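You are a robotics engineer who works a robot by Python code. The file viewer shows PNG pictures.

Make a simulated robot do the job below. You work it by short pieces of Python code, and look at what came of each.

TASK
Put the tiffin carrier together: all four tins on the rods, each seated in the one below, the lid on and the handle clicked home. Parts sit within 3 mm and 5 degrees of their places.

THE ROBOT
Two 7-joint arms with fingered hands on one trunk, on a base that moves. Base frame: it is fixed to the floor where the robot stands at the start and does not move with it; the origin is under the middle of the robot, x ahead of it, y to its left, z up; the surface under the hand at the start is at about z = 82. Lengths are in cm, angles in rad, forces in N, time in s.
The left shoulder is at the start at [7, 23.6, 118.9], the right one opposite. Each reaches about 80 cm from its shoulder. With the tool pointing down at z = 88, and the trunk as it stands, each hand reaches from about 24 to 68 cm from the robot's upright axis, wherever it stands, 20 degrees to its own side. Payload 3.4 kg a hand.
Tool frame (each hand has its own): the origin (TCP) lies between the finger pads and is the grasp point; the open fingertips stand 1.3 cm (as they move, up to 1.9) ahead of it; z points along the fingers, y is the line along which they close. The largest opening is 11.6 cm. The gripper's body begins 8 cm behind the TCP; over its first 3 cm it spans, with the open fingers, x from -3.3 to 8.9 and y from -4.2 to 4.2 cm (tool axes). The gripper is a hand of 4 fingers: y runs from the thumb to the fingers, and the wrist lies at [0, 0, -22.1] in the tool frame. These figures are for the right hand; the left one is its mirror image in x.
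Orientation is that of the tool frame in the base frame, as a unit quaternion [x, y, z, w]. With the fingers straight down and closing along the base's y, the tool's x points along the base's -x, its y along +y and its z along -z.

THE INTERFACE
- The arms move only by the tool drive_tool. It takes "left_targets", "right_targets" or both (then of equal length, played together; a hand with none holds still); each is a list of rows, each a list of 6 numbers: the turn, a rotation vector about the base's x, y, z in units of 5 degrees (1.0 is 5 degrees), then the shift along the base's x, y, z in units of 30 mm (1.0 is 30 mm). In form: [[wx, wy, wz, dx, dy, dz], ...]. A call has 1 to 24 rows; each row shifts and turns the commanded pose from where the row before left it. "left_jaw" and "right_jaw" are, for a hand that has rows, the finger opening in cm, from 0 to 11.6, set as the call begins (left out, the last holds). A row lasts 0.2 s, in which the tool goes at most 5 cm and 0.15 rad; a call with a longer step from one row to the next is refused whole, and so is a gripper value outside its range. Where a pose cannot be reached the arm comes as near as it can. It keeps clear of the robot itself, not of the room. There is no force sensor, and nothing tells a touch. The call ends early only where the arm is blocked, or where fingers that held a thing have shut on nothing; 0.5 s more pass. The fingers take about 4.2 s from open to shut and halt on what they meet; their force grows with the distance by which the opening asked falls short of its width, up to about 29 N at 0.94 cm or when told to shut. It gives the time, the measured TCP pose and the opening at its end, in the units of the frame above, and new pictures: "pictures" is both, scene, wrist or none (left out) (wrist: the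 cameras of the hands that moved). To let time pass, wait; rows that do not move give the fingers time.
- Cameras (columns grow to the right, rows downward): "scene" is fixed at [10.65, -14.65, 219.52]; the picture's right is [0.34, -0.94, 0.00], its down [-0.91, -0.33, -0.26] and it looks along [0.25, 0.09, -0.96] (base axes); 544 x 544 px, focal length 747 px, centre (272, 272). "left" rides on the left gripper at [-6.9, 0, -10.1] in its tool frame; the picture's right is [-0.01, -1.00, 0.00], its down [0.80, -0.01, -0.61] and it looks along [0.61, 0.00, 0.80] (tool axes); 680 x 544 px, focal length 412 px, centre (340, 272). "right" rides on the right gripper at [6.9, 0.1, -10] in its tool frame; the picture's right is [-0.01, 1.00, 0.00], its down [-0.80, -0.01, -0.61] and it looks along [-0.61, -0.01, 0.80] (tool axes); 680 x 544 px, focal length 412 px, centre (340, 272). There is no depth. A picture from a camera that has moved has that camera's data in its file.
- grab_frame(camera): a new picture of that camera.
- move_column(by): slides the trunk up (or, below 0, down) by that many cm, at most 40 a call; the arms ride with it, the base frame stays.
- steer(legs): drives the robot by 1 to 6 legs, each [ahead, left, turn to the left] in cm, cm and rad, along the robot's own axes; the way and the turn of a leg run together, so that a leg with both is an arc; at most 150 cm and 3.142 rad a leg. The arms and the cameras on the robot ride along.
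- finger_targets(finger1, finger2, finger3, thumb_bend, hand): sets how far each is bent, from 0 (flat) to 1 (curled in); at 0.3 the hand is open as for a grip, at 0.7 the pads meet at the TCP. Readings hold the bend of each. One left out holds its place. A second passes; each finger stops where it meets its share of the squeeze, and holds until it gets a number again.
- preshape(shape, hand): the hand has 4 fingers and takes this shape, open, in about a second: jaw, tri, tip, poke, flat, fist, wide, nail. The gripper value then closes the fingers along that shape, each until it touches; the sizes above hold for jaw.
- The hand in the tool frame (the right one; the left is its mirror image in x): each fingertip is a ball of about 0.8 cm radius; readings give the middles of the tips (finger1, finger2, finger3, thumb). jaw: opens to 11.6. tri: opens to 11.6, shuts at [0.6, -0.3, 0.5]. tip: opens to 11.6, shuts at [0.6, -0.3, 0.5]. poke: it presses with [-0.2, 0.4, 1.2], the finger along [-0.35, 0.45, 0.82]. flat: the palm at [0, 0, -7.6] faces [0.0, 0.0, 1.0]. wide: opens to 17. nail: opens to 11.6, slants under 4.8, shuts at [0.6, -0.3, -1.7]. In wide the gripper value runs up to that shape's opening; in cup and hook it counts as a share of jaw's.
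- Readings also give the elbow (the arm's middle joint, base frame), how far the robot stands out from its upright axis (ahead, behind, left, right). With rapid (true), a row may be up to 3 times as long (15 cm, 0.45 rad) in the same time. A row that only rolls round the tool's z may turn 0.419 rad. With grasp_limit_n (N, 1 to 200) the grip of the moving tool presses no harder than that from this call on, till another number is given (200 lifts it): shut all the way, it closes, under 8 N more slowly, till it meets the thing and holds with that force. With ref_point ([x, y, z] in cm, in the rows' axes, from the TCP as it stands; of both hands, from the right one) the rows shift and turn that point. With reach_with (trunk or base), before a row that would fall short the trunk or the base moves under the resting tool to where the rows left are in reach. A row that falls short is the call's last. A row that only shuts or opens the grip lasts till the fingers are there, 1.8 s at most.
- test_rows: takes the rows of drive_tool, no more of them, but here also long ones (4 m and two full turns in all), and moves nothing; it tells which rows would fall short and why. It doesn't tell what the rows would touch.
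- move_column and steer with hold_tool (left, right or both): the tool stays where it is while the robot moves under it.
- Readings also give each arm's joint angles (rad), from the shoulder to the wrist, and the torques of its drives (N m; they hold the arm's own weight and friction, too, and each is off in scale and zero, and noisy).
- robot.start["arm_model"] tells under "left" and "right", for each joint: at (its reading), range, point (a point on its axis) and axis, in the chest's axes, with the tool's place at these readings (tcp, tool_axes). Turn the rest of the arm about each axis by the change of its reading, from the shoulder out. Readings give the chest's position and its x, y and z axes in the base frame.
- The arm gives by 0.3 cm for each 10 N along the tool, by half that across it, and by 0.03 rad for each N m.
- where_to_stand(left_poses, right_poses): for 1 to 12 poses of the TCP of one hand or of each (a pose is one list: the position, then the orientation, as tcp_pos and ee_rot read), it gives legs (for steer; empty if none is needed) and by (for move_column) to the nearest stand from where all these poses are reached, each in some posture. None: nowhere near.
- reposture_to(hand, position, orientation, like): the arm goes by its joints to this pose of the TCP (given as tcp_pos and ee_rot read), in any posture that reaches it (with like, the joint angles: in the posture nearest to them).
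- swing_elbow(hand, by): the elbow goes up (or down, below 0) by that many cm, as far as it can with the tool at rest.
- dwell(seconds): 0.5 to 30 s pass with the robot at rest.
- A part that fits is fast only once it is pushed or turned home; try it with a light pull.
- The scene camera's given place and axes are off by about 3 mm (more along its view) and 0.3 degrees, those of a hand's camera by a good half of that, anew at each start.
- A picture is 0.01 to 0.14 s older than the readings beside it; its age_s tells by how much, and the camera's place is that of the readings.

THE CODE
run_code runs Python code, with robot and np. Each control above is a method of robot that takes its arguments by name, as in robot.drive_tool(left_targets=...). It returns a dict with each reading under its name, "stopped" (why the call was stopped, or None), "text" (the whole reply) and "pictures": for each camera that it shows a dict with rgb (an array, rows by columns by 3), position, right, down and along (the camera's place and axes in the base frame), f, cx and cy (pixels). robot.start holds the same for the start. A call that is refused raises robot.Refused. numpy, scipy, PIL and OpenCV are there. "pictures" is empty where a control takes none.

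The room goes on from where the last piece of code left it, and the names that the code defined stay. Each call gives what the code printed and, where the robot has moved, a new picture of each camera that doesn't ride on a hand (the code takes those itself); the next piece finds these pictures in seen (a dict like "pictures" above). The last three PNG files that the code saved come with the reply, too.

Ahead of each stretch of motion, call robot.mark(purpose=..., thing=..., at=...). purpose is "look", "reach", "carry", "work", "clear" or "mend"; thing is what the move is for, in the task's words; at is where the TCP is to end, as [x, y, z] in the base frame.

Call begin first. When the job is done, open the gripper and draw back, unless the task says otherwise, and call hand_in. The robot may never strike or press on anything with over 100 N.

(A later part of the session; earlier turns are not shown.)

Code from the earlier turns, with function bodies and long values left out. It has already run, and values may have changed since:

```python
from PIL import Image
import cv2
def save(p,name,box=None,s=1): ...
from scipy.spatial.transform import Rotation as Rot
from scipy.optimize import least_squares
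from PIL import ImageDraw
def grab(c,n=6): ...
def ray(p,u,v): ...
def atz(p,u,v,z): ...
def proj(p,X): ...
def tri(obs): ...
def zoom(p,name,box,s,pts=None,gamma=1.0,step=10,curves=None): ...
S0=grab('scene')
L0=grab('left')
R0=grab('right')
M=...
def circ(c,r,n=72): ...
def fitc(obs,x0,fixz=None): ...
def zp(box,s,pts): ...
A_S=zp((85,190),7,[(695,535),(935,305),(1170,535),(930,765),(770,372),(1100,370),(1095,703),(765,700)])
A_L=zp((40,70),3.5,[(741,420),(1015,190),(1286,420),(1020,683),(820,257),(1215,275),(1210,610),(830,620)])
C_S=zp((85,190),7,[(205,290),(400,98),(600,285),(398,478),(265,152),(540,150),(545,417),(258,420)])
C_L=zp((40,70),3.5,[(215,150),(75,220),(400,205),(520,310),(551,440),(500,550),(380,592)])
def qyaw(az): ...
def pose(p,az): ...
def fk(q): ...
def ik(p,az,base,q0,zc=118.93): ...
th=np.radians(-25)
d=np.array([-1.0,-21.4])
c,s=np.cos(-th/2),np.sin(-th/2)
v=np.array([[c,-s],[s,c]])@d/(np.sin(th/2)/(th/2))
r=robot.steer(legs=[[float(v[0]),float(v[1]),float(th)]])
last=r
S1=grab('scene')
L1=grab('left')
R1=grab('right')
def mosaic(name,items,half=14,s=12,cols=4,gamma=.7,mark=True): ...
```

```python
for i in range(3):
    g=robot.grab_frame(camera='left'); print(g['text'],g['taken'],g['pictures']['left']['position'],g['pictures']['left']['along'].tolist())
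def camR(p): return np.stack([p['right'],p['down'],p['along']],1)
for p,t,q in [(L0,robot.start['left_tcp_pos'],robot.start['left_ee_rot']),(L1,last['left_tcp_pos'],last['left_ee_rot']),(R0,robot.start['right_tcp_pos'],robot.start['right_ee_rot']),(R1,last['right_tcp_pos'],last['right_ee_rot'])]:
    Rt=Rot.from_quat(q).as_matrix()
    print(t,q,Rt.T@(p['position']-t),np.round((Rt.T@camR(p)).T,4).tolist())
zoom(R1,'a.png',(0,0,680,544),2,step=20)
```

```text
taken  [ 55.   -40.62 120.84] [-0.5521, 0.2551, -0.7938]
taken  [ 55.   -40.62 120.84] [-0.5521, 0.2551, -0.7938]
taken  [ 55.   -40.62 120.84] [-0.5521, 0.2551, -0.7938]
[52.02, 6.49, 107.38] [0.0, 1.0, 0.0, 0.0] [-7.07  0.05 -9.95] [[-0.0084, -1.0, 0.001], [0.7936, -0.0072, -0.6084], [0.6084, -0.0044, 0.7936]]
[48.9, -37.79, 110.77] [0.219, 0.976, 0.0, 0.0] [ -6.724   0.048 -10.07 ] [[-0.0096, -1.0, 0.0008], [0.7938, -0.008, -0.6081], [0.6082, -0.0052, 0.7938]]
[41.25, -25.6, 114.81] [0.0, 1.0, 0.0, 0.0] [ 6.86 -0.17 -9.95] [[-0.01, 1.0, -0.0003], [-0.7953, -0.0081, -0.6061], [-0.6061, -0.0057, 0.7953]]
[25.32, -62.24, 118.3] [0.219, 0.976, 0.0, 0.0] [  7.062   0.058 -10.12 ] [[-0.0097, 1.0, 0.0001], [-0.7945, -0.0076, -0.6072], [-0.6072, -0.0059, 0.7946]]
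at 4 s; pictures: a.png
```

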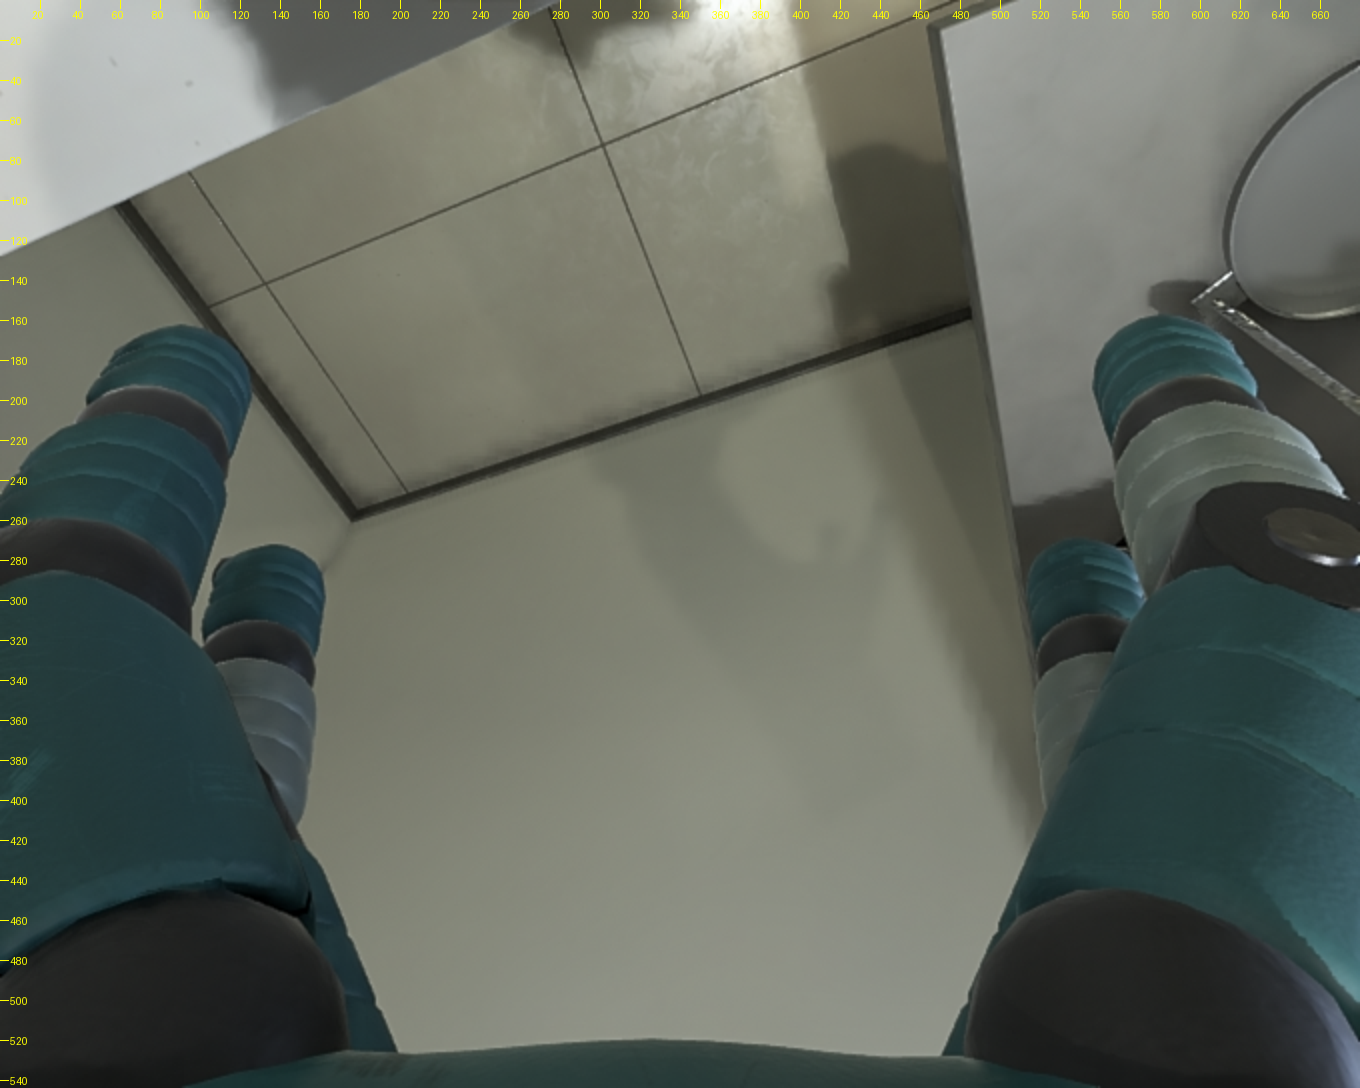

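```python
PICS={'S':(S0,'s'),'L0':(L0,'l'),'L1':(L1,'l'),'R0':(R0,'r')}
OBS={
'A_l':[('S',179.4,248.9),('L0',229.1,189.9)],
'A_r':[('S',257.9,285.1),('L0',426.6,209.0),('R0',633.8,70.6)],
'C_l':[('S',99.9,227.9)],
'C_r':[('S',185.9,235.9),('L0',226.4,156.7)],
'B_l':[('S',150.9,146.0)],'B_r':[('S',225.8,179.6)],'D_l':[('S',238.5,175.9)],
'D_r':[('S',308.2,222.5),('R0',530.2,222)],
'rod1b':[('R0',356,63.1),('L0',668.6,187),('S',375.3,331.5),('L1',243.3,184.6)],
'rod2b':[('R0',207.6,131.6),('S',461.7,328.4),('L1',356.5,54.3)],
'rod1t':[('R0',368.7,154.7),('S',394.2,304.9),('L1',174.3,353.2)],
'rod2t':[('R0',114.3,255.6),('S',495.8,301.2),('L1',375,160)],
'knob':[('S',296.5,312),('L0',512.2,221.2),('R0',534.8,40.8)],
}
for k in ['bar_n_l','bar_n_r','bar_f_l','bar_f_r','tab1a','tab1b']:
    OBS[k]=[({id(S0):'S',id(L0):'L0',id(R0):'R0'}[id(p)],u,v) for p,u,v in M[k]]
OBS['tab1a'].append(('L1',247,195.6));OBS['tab1b'].append(('L1',229.8,182.5))
OBS['tab2a']=[('S',466.6,334),('R0',195.3,124.5),('L1',372.7,55)]
OBS['tab2b']=[('S',465.8,322.8),('R0',207,143),('L1',355,35.8)]
def adj(p,e,w=None):
    Rc=camR(p); U,_,Vt=np.linalg.svd(Rc); Rc=U@Vt
    R2=Rc@Rot.from_rotvec(e[3:6]).as_matrix()
    q=dict(p); q['position']=p['position']+Rc@e[:3]
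    if w is not None:
        q['position']=q['position']+w[:3]; R2=Rot.from_rotvec(w[3:6]).as_matrix()@R2
    q['right'],q['down'],q['along']=R2.T
    return q
def BA(sp=0.05,sr=0.0007,show=True):
    names=list(OBS); pk=[k for k in PICS if k!='S']
    X0=[]
    for n in names:
        o=[(PICS[k][0],u,v) for k,u,v in OBS[n]]
        X0.append(tri(o)[0] if len(o)>1 else atz(*o[0],86))
    def un(x):
        E=dict(zip('slr',x[:18].reshape(3,6)));W=dict(zip(pk,x[18:18+6*len(pk)].reshape(-1,6)))
        X=dict(zip(names,x[18+6*len(pk):].reshape(-1,3)))
        C={k:adj(p,E[c],W.get(k)) for k,(p,c) in PICS.items()}
        return E,W,X,C
    def f(x):
        E,W,X,C=un(x);o=[]
        o+=list(E['s']/[.3,.3,.6,.005,.005,.005])
        for c in 'lr': o+=list(E[c]/[.17,.17,.3,.003,.003,.003])
        for k in pk: o+=list(W[k]/[sp,sp,sp,sr,sr,sr])
        for n in names:
            for k,u,v in OBS[n]: o+=list((proj(C[k],X[n])-[u,v])/(0.3 if k=='S' else 0.6))
        D=np.linalg.norm(X['rod1t']-X['rod2t'])
        for i in '12': o+=list((X['rod%st'%i]-X['rod%sb'%i])[:2]/.02)
        o+=[(X['rod1t'][2]-X['rod2t'][2])/.02,(X['rod1b'][2]-X['rod2b'][2])/.02]
        for t in 'ABCD':
            a,b=X[t+'_l'],X[t+'_r']; o+=[(np.linalg.norm(a-b)-D)/.02,(a[2]-b[2])/.02,(a[2]-X['A_l'][2])/.3]
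        return np.array(o)
    r=least_squares(f,np.r_[np.zeros(18+6*len(pk)),np.ravel(X0)],loss='soft_l1',x_scale='jac')
    E,W,X,C=un(r.x)
    if show:
        print('cost',r.cost)
        for c in E: print(c,E[c][:3],np.degrees(E[c][3:]))
        for k in W: print(k,W[k][:3],np.degrees(W[k][3:]))
        for n in names: print(n,X[n],[(k,np.round(proj(C[k],X[n])-[u,v],1).tolist()) for k,u,v in OBS[n]])
        print('D',np.linalg.norm(X['rod1t']-X['rod2t']))
    return E,W,X,C
E,W,X,C=BA()
def mid_az(a,b): return (a+b)/2,np.degrees(np.arctan2(*(a-b)[[1,0]]))
for t in 'ABCD': print(t,*mid_az(X[t+'_l'],X[t+'_r']))
print('rods',*mid_az(X['rod1t'],X['rod2t']))
print('A',fitc([(C['S'],A_S),(C['L0'],A_L)],[43,7,87,6]));print('C',fitc([(C['S'],C_S),(C['L0'],C_L)],[43,23,87,6]))
```

```text
cost 12.351941074247831
s [ 0.048 -0.053 -0.399] [0.225 0.146 0.084]
l [ 0.015 -0.029 -0.008] [-0.311  0.194  0.062]
r [ 0.232 -0.045 -0.046] [-0.114 -0.103  0.131]
L0 [-0.021 -0.007  0.008] [-0.007  0.008  0.007]
L1 [ 0.024 -0.004 -0.009] [-0.001  0.001 -0.005]
R0 [-0.004  0.012 -0.001] [-0.    -0.005 -0.008]
A_l [43.88  15.211 86.988] [('S', [-0.0, -0.0]), ('L0', [0.3, 0.0])]
A_r [42.261 -0.923 86.988] [('S', [-0.1, -0.0]), ('L0', [-0.2, 0.1]), ('R0', [-0.1, 0.1])]
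C_l [42.689 30.739 86.976] [('S', [0.1, 0.0])]
C_r [46.659 15.018 86.975] [('S', [-0.1, -0.0]), ('L0', [-0.0, 0.0])]
B_l [61.429 28.084 86.97 ] [('S', [-0.0, -0.0])]
B_r [59.777 11.957 86.97 ] [('S', [0.0, 0.0])]
D_l [61.318  9.931 86.938] [('S', [0.1, 0.1])]
D_r [56.899 -5.67  86.937] [('S', [-0.1, 0.0]), ('R0', [0.0, 0.1])]
rod1b [ 42.265 -24.147  82.5  ] [('R0', [-0.2, 0.6]), ('L0', [0.4, 0.0]), ('S', [-0.2, 0.2]), ('L1', [0.1, -0.0])]
rod2b [ 48.33  -39.196  82.503] [('R0', [0.5, -0.5]), ('S', [-0.1, -0.0]), ('L1', [0.1, 0.1])]
rod1t [ 42.268 -24.152 104.654] [('R0', [0.4, -0.3]), ('S', [-0.1, 0.1]), ('L1', [-0.2, -0.2])]
rod2t [ 48.325 -39.19  104.649] [('R0', [-0.3, 0.2]), ('S', [0.3, -0.1]), ('L1', [0.0, -0.1])]
knob [40.197 -9.188 85.386] [('S', [-0.2, 0.2]), ('L0', [-0.0, 0.1]), ('R0', [-0.2, 0.4])]
bar_n_l [46.886 -7.48  84.279] [('S', [0.3, -0.2]), ('L0', [-0.2, 0.1]), ('R0', [0.1, -0.3])]
bar_n_r [46.725 -8.833 84.223] [('S', [0.1, -0.1]), ('L0', [-0.1, 0.1]), ('R0', [-0.0, -0.2])]
bar_f_l [64.463 -9.25  84.229] [('S', [0.1, -0.0]), ('R0', [0.2, -0.2])]
bar_f_r [ 64.193 -10.638  84.445] [('S', [-0.1, 0.0]), ('R0', [-0.2, 0.2])]
tab1a [ 41.012 -23.702  82.35 ] [('R0', [0.3, 0.1]), ('S', [0.4, 0.3]), ('L0', [-0.0, -0.2]), ('L1', [-0.4, 0.1])]
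tab1b [ 42.944 -22.94   82.289] [('R0', [-0.3, -0.3]), ('S', [-0.1, -0.4]), ('L0', [0.0, -0.1]), ('L1', [0.1, 0.1])]
tab2a [ 47.685 -40.404  82.317] [('S', [0.1, -0.1]), ('R0', [0.1, -0.2]), ('L1', [0.0, 0.0])]
tab2b [ 49.621 -39.625  82.41 ] [('S', [-0.2, 0.0]), ('R0', [-0.2, 0.2]), ('L1', [0.1, -0.1])]
D 16.212144981990306
A [43.071  7.144 86.988] 84.26944028953363
B [60.603 20.02  86.97 ] 84.15362874928577
C [44.674 22.878 86.975] 104.17243923176912
D [59.108  2.131 86.938] 74.18431845279495
rods [ 45.296 -31.671 104.651] 111.94122377845176
A (array([43.067,  7.125, 87.546,  6.284]), np.float64(0.03239162578507508))
C (array([44.719, 22.879, 87.444,  5.313]), np.float64(0.07051407477811232))
at 4 s; pictures: none, as the robot has not moved
```

```python
from scipy.interpolate import splprep, splev
Rct=np.array([[-0.009,-1.0,0.0009],[0.7937,-0.0076,-0.6083],[0.6083,-0.0048,0.7937]]).T
U,_,Vt=np.linalg.svd(Rct);Rct=U@Vt
pct=np.array([-6.9,0.03,-10.07])
EL=E['l'].copy();ES=E['s'].copy()
def toolpose(p):
    Rc=camR(p);U,_,Vt=np.linalg.svd(Rc);Rt=U@Vt@Rct.T
    return p['position']-Rt@pct,Rt
def now(): return toolpose(robot.grab_frame(camera='left')['pictures']['left'])
def azof(Rt): return np.degrees(np.arctan2(Rt[1,0],Rt[0,0]))%360
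def plan(wps,R1=None,step=4.0,rstep=0.12,corner=3.0,rspan=(0,1),start=None):
    p0,R0_=start or now()
    pts=[p0]+[np.array(w,float) for w in wps]
    dense=[pts[0]]
    for i in range(1,len(pts)-1):
        a,b,c=pts[i-1:i+2];la,lc=np.linalg.norm(a-b),np.linalg.norm(c-b)
        s0=b+(a-b)/la*min(corner,la/2);s1=b+(c-b)/lc*min(corner,lc/2)
        for t in np.linspace(0,1,9): dense.append((1-t)**2*s0+2*t*(1-t)*b+t*t*s1)
    dense.append(pts[-1]);dense=np.array(dense)
    s=np.r_[0,np.cumsum(np.linalg.norm(np.diff(dense,axis=0),axis=1)+1e-9)]
    rv=np.zeros(3) if R1 is None else Rot.from_matrix(R1@R0_.T).as_rotvec()
    for n in range(1,25):
        w=np.minimum(1,np.minimum(np.arange(n)+1,np.arange(n)[::-1]+1)/2.5)
        u=np.r_[0,np.cumsum(w)]/w.sum()
        ur=np.clip((u-rspan[0])/(rspan[1]-rspan[0]),0,1)
        if np.diff(u).max()*s[-1]<=step and np.diff(ur).max()*np.linalg.norm(rv)<=rstep: break
    Pp=np.stack([np.interp(u*s[-1],s,dense[:,k]) for k in range(3)],1)
    return np.hstack([np.outer(np.diff(ur),rv)/np.radians(5),np.diff(Pp,axis=0)/3]).tolist()
LOG=[]
def report(r):
    global last
    last=r
    p,Rt=now();LOG.append((p,Rt,r))
    print('t',r['t'],'stopped',r['stopped'],'| tcp',p,'read',r['left_tcp_pos'],'az %.2f'%azof(Rt),'z-axis',Rt[:,2],'grip',r['left_grip_width'])
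    print('   q',r['left_joint angles'],'tau',r['left_joint torques'],'elbow',r['left_elbow'],'chest',r['chest position'])
    print('   tips',r['left_fingertips'],r['left_bend'])
def drive(rows,**k):
    r=robot.drive_tool(left_targets=rows,**k);report(r)
    if r['stopped']: print(r['text'])
    return r
def Rz(az): return qyaw(az).as_matrix()
TIN={t:mid_az(X[t+'_l'],X[t+'_r']) for t in 'ABCD'}
ROD=mid_az(X['rod1t'],X['rod2t'])
camT=adj({'position':pct,'right':Rct[:,0],'down':Rct[:,1],'along':Rct[:,2],'f':412.,'cx':340.,'cy':272.},EL)
for off in [42,43,44,46]:
  for ze in [-1.2,-0.6]:
    a=np.radians(off);e=np.array([-8.1*np.cos(a),-8.1*np.sin(a),0])
    print(off,ze,proj(camT,e+[0,0,ze]),proj(camT,-e+[0,0,ze]),proj(camT,e+[0,0,ze+1.5]),proj(camT,-e+[0,0,ze+1.5]))
cA,aA=TIN['A']
rows=plan([[45,-12,109.5],[cA[0],cA[1],101],[cA[0],cA[1],92]],Rz(aA+43),corner=5,rspan=(0,.85))
print(len(rows),robot.test_rows(left_targets=rows)['text'])
```

```text
42 -1.2 [632.8    18.752] [186.18  404.023] [593.126   9.838] [197.43  370.733]
42 -0.6 [615.533  14.872] [190.888 390.091] [580.101   6.912] [201.478 358.753]
43 -1.2 [636.083  24.809] [182.696 402.436] [596.236  15.144] [194.245 369.14 ]
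43 -0.6 [618.751  20.605] [187.53  388.498] [583.135  11.966] [198.4   357.162]
44 -1.2 [639.183  30.883] [179.219 400.805] [599.194  20.475] [191.071 367.504]
44 -0.6 [621.799  26.358] [184.181 386.863] [586.028  17.048] [195.332 355.53 ]
46 -1.2 [644.841  43.061] [172.29  397.415] [604.658  31.197] [184.753 364.107]
46 -0.6 [627.394  37.91 ] [177.51  383.465] [591.391  27.28 ] [189.231 352.14 ]
16 every row is in reach
left fingertips at the last pose, as now bent (base frame): [[49.5, 9.7, 91.6], [47.2, 12.7, 91.6], [36.7, 4.7, 91.6], [39.0, 1.7, 91.6]]
at 4 s; pictures: scene
```

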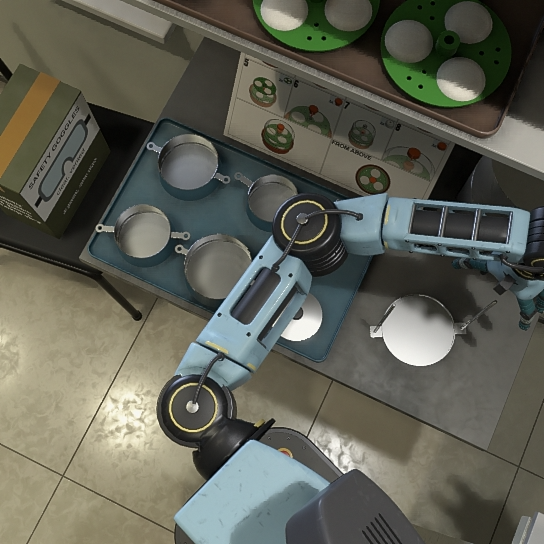

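```python
robot.mark(purpose="reach",thing="largest tin",at=[float(cA[0]),float(cA[1]),86.0])
r=robot.preshape(shape='wide',hand='left');report(r)
rows=plan([[45,-12,109.5],[cA[0],cA[1],101],[cA[0],cA[1],90]],Rz(aA+43.5),corner=5,rspan=(0,.85))
drive(rows,left_jaw=14.4)
def snap():
    p=grab('left');c=adj(p,EL);c['raw']=p;c['tp'],c['tR']=toolpose(p);return c
def ssnap(): return adj(grab('scene'),ES)
L2=snap()
zoom(L2,'a.png',(0,0,680,544),2,step=20,gamma=.8,pts=proj(L2,[X['A_l'],X['A_r'],X['C_r']]),curves=[proj(L2,circ([cA[0],cA[1],87.5],6.3))])
```

```text
t 4.5 stopped None | tcp [ 48.902 -37.758 110.814] read [48.87, -37.77, 110.85] az 154.63 z-axis [-0.     0.001 -1.   ] grip 16.96
   q [1.606, 0.312, -1.274, 1.318, -1.618, 1.878, -0.569] tau [18.44, 0.16, 8.98, -0.42, 0.07, -0.06, -0.02] elbow [42.03, -9.14, 123.94] chest [-0.69, -21.63, 122.33]
   tips [[-1.85, 9.43, -1.32], [1.93, 9.34, -1.27], [1.8, -9.38, -1.25], [-1.91, -9.38, -1.31]] [0.0, 0.0, 0.0, 0.01]
t 9.0 stopped None | tcp [42.97   7.219 89.973] read [42.93, 7.2, 89.94] az 128.08 z-axis [ 0.002 -0.005 -1.   ] grip 14.38
   q [1.356, 1.951, -1.763, 2.222, -1.751, 1.206, -1.738] tau [2.75, 2.26, 8.38, 0.08, 0.06, -0.05, 0.06] elbow [19.88, 24.04, 123.26] chest [-0.89, -21.28, 122.2]
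   tips [[-1.86, 7.98, -0.39], [1.95, 7.98, -0.4], [1.95, -8.03, -0.32], [-1.89, -7.98, -0.36]] [0.15, 0.15, 0.15, 0.31]
at 9 s; pictures: scene, a.png
```

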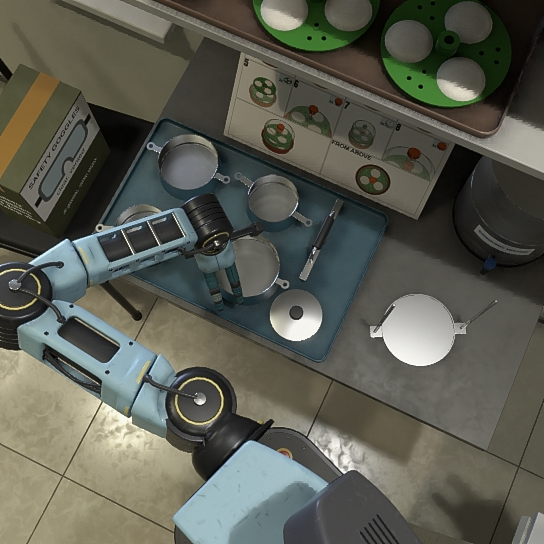

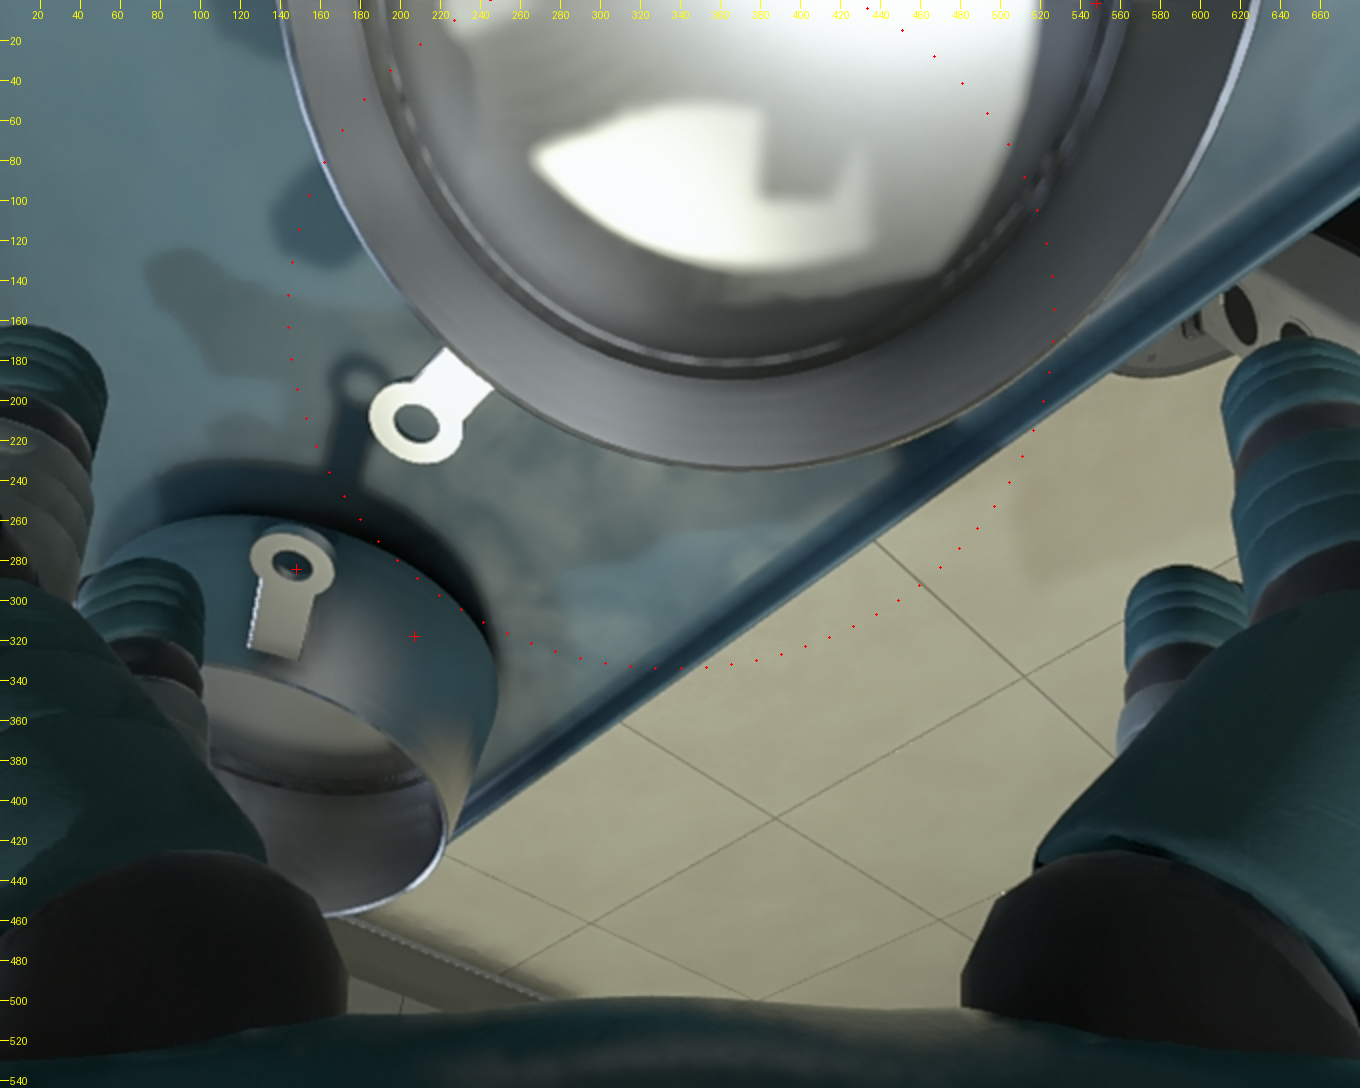

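```python
S2=ssnap();L2b=snap()
zoom(S2,'a.png',(70,110,544,400),3,step=20,gamma=.8,pts=proj(S2,list(X.values())))
print(np.abs(L2b['rgb']-L2['rgb']).mean())
mosaic('b.png',[(S2,284.5,284.5),(L2b,208,211.3),(L2b,146,282),(S2,296.5,312)])
print(atz(L2b,208,211.3,86.99),atz(S2,284.5,284.5,86.99),atz(L2b,146,282,86.98))
A2=zp((0,0),2,[(280,0),(325,170),(440,345),(600,445),(745,471),(900,443),(1060,342),(1180,192),(1260,0)])
print(fitc([(L2b,A2)],[44,3,87.5,6.3],87.5))
```

```text
3.6198547433679353
[46.351 10.426 86.99 ] [44.019 -5.496 86.99 ] [46.782 14.938 86.98 ]
(array([45.242,  2.397, 87.5  ,  6.314]), np.float64(0.0189201423781179))
at 9 s; pictures: a.png, b.png
```

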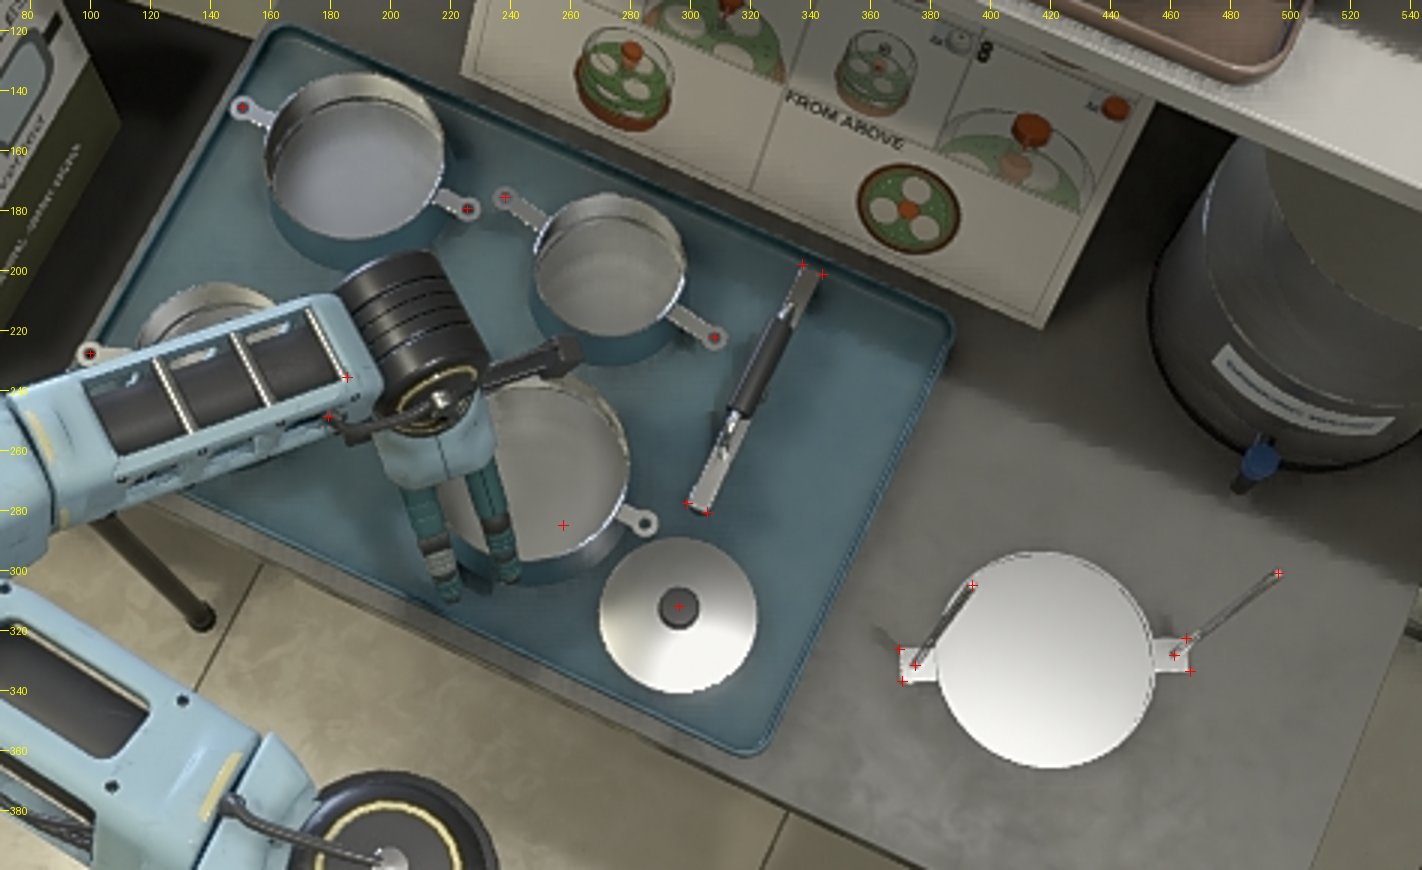

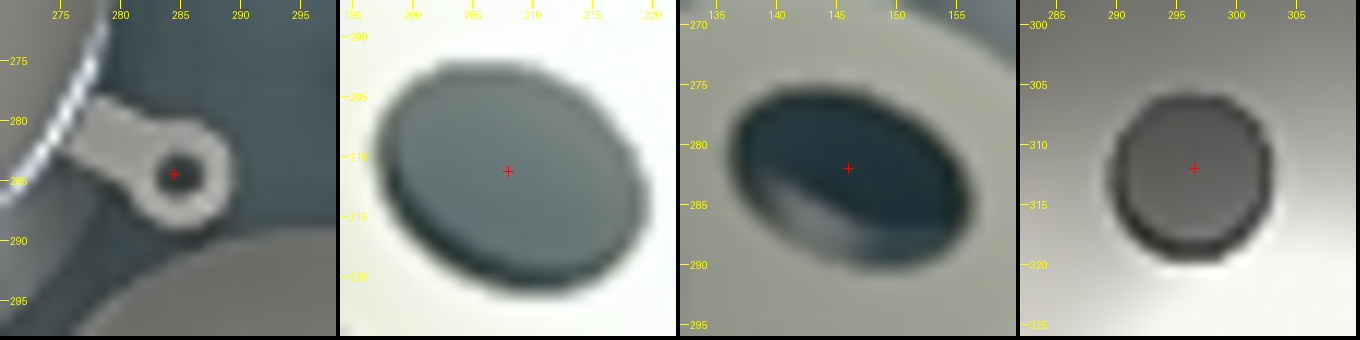

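```python
cA=np.array([45.22,2.42,87.0]);aA=81.9
robot.mark(purpose="reach",thing="largest tin",at=[45.22,2.42,86.0])
drive(plan([[cA[0],cA[1],90],[cA[0],cA[1],86.0]],Rz(aA+43.5),corner=1.0,step=1.5,rspan=(0,.5)))
L3=snap()
def ears(c,az,z=None):
    e=8.106*np.array([np.cos(np.radians(az)),np.sin(np.radians(az)),0]);return np.array([c+e,c-e])
zoom(L3,'a.png',(0,0,680,544),2,step=20,gamma=.8,pts=proj(L3,ears(cA,aA)),curves=[proj(L3,circ([cA[0],cA[1],87.5],6.3))])
```

```text
t 11.0 stopped None | tcp [45.325  2.506 86.   ] read [45.27, 2.45, 86.19] az 125.12 z-axis [-0.004 -0.001 -1.   ] grip 14.38
   q [1.288, 1.698, -1.789, 2.119, -1.813, 1.134, -1.614] tau [5.2, 2.89, 7.75, 0.23, 0.03, -0.1, -0.02] elbow [26.42, 22.29, 121.68] chest [-0.85, -21.3, 122.2]
   tips [[-1.86, 7.98, -0.39], [1.95, 7.98, -0.4], [1.95, -8.03, -0.32], [-1.89, -7.98, -0.36]] [0.15, 0.15, 0.15, 0.31]
at 11 s; pictures: scene, a.png
```

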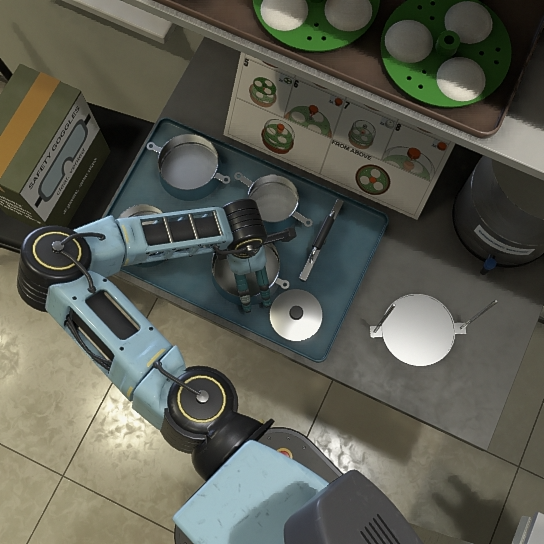

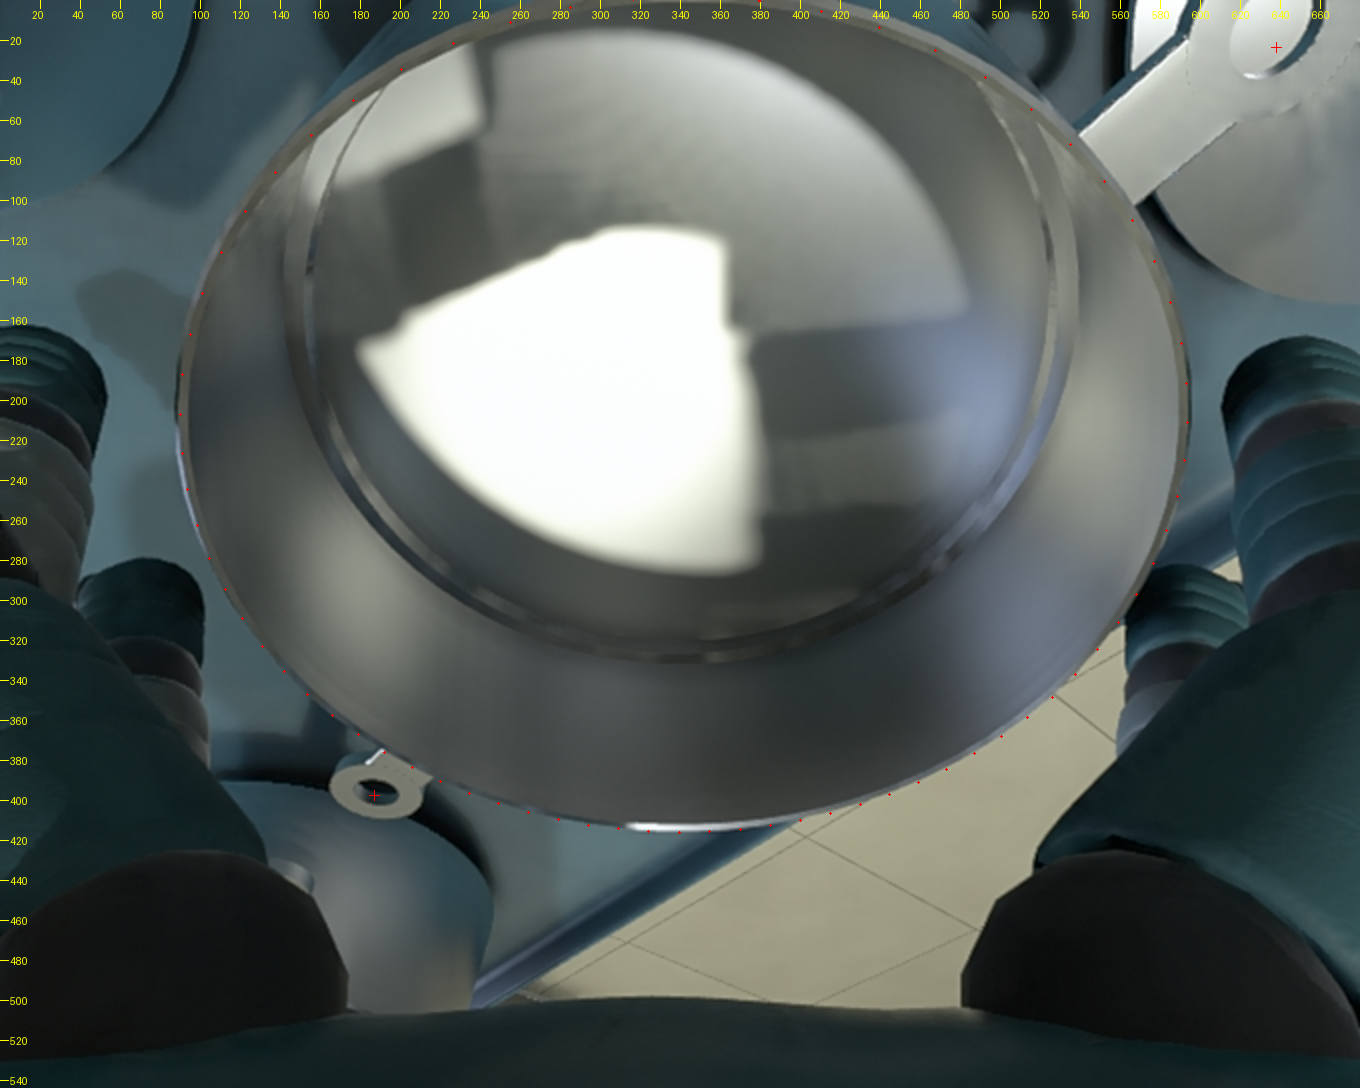

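```python
Z=[[0,0,0,0,0,0]]
drive(Z,left_jaw=10.5,grasp_limit_n=15)
L4=snap()
zoom(L4,'a.png',(0,0,680,544),2,step=20,gamma=.8,pts=proj(L4,ears(cA,aA)),curves=[proj(L4,circ([cA[0],cA[1],87.5],6.3))])
```

```text
t 12.0 stopped None | tcp [45.252  2.462 86.317] read [45.09, 2.37, 86.27] az 125.02 z-axis [-0.003 -0.001 -1.   ] grip 13.13
   q [1.29, 1.698, -1.787, 2.121, -1.81, 1.136, -1.618] tau [4.93, 1.54, 7.27, -0.44, 0.02, -0.09, 0.09] elbow [26.42, 22.29, 121.68] chest [-0.94, -21.33, 122.2]
   tips [[-1.94, 7.15, 0.03], [1.89, 7.13, 0.06], [1.9, -7.24, 0.13], [-1.82, -7.14, 0.07]] [0.25, 0.25, 0.24, 0.31]
at 12 s; pictures: scene, a.png
```

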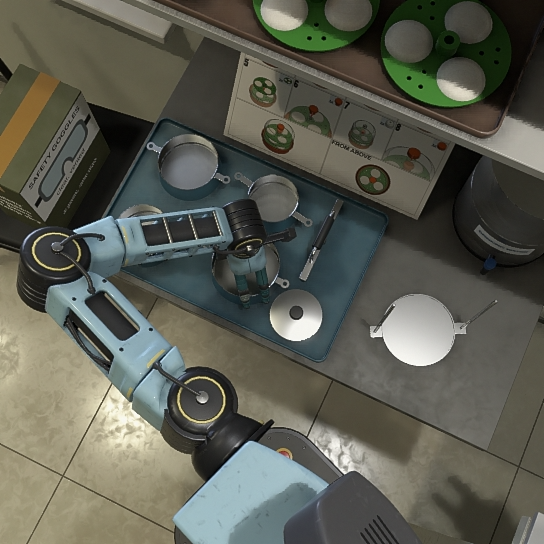

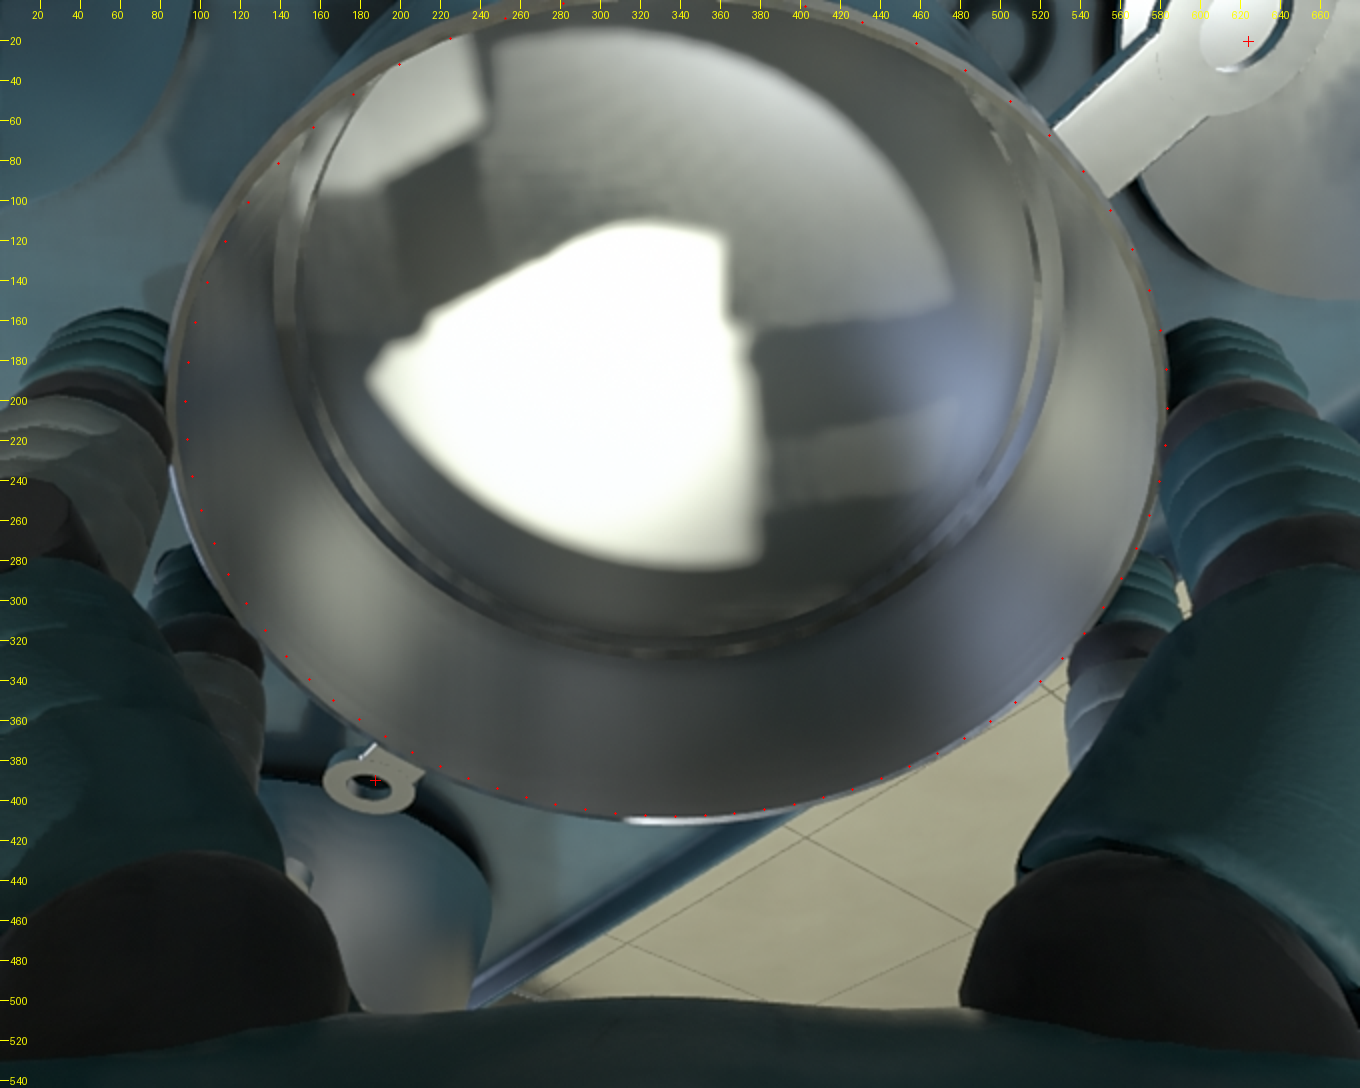

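```python
robot.mark(purpose="carry",thing="largest tin",at=[45.3,-31.7,86.3])
drive([[0,0,0,0,0,.15],[0,0,0,0,0,.3],[0,0,0,0,0,.4]])
L5=snap()
zoom(L5,'a.png',(0,0,680,544),2,step=20,gamma=.8)
```

```text
t 13.2 stopped None | tcp [45.107  2.444 88.894] read [45.2, 2.39, 88.94] az 125.12 z-axis [-0.001  0.002 -1.   ] grip 10.58
   q [1.314, 1.742, -1.73, 2.166, -1.773, 1.211, -1.63] tau [4.05, 1.22, 6.28, -0.01, 0.26, -0.17, 0.04] elbow [25.39, 22.56, 122.37] chest [-0.99, -21.38, 122.36]
   tips [[-1.95, 5.52, 0.65], [1.96, 5.39, 0.64], [1.89, -5.47, 0.66], [-1.91, -5.45, 0.55]] [0.38, 0.38, 0.38, 0.34]
at 13 s; pictures: scene, a.png
```

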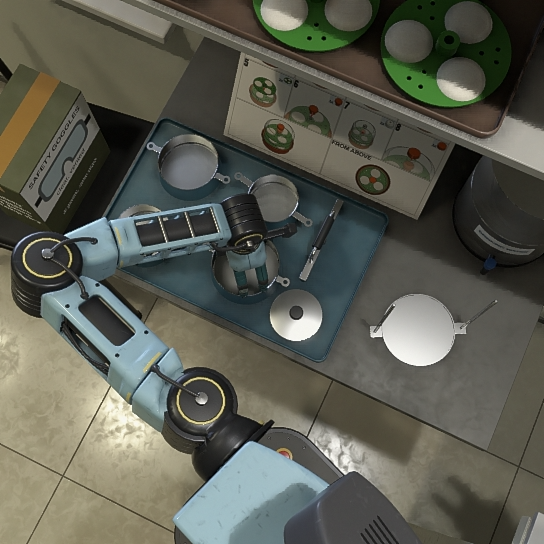

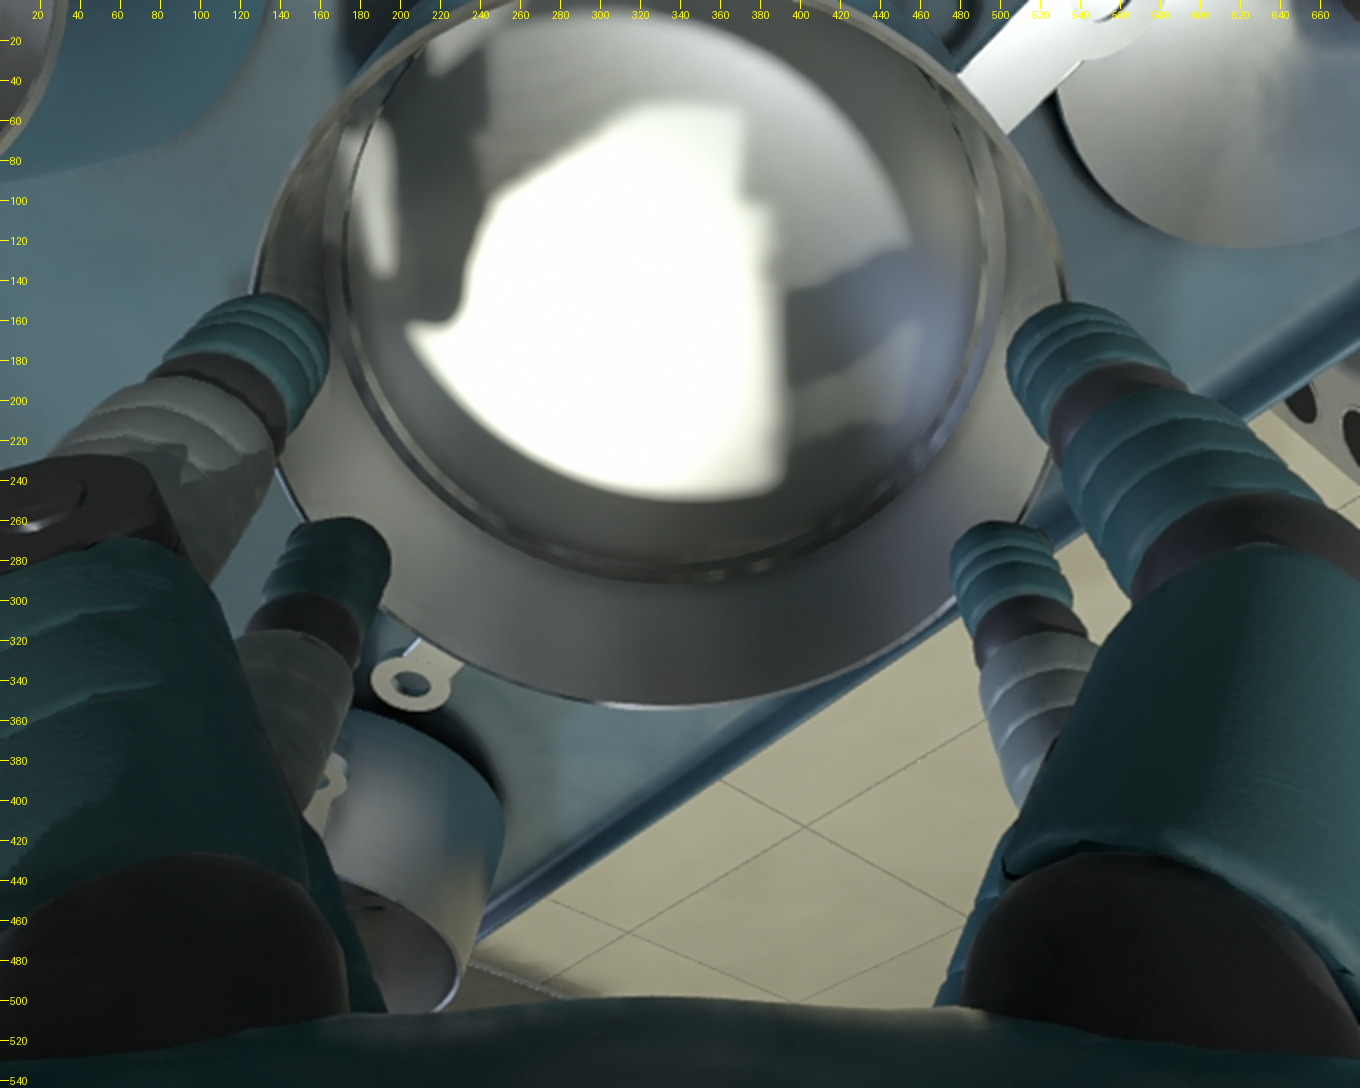

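```python
def rect_plane(p,xp,s=45):
    ys=np.arange(11,-11,-1/s);zs=np.arange(-8.5,2.5,1/s)
    Y,Zz=np.meshgrid(ys,zs)
    uv=proj(camT,np.stack([0*Y+xp,Y,Zz],-1)).astype(np.float32)-0.5
    a=(np.clip(p['rgb']/255,0,1)**.6*255).astype(np.uint8)
    im=Image.fromarray(cv2.remap(a,uv[...,0],uv[...,1],cv2.INTER_LINEAR));d=ImageDraw.Draw(im)
    for y in range(-10,11):
        for z in range(-8,3):
            x_,y_=(11-y)*s,(z+8.5)*s;d.ellipse([x_-1,y_-1,x_+1,y_+1],fill='yellow')
        d.text(((11-y)*s-4,0),str(y),fill='yellow')
    for z in range(-8,3): d.text((0,(z+8.5)*s-5),str(z),fill='yellow')
    return im
ims=[rect_plane(p,-1.9) for p in (L4,L1,L5)]
out=Image.new('RGB',(ims[0].width,ims[0].height*3))
for i,im in enumerate(ims): out.paste(im,(0,i*im.height))
out.save('a.png')
ims=[rect_plane(p,1.9) for p in (L4,L1,L5)]
for i,im in enumerate(ims): out.paste(im,(0,i*im.height))
out.save('b.png')
A5=zp((0,0),2,[(253,290),(275,465),(420,637),(670,710),(955,597),(1068,300),(960,74),(330,112)])
print(fitc([(L5,A5)],[44,3,87.5,6.3],87.5),atz(L5,205.5,342,87.0))
```

```text
(array([45.299,  2.523, 87.5  ,  6.347]), np.float64(0.03884688335020184)) [46.105 10.653 87.   ]
at 13 s; pictures: a.png, b.png
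```

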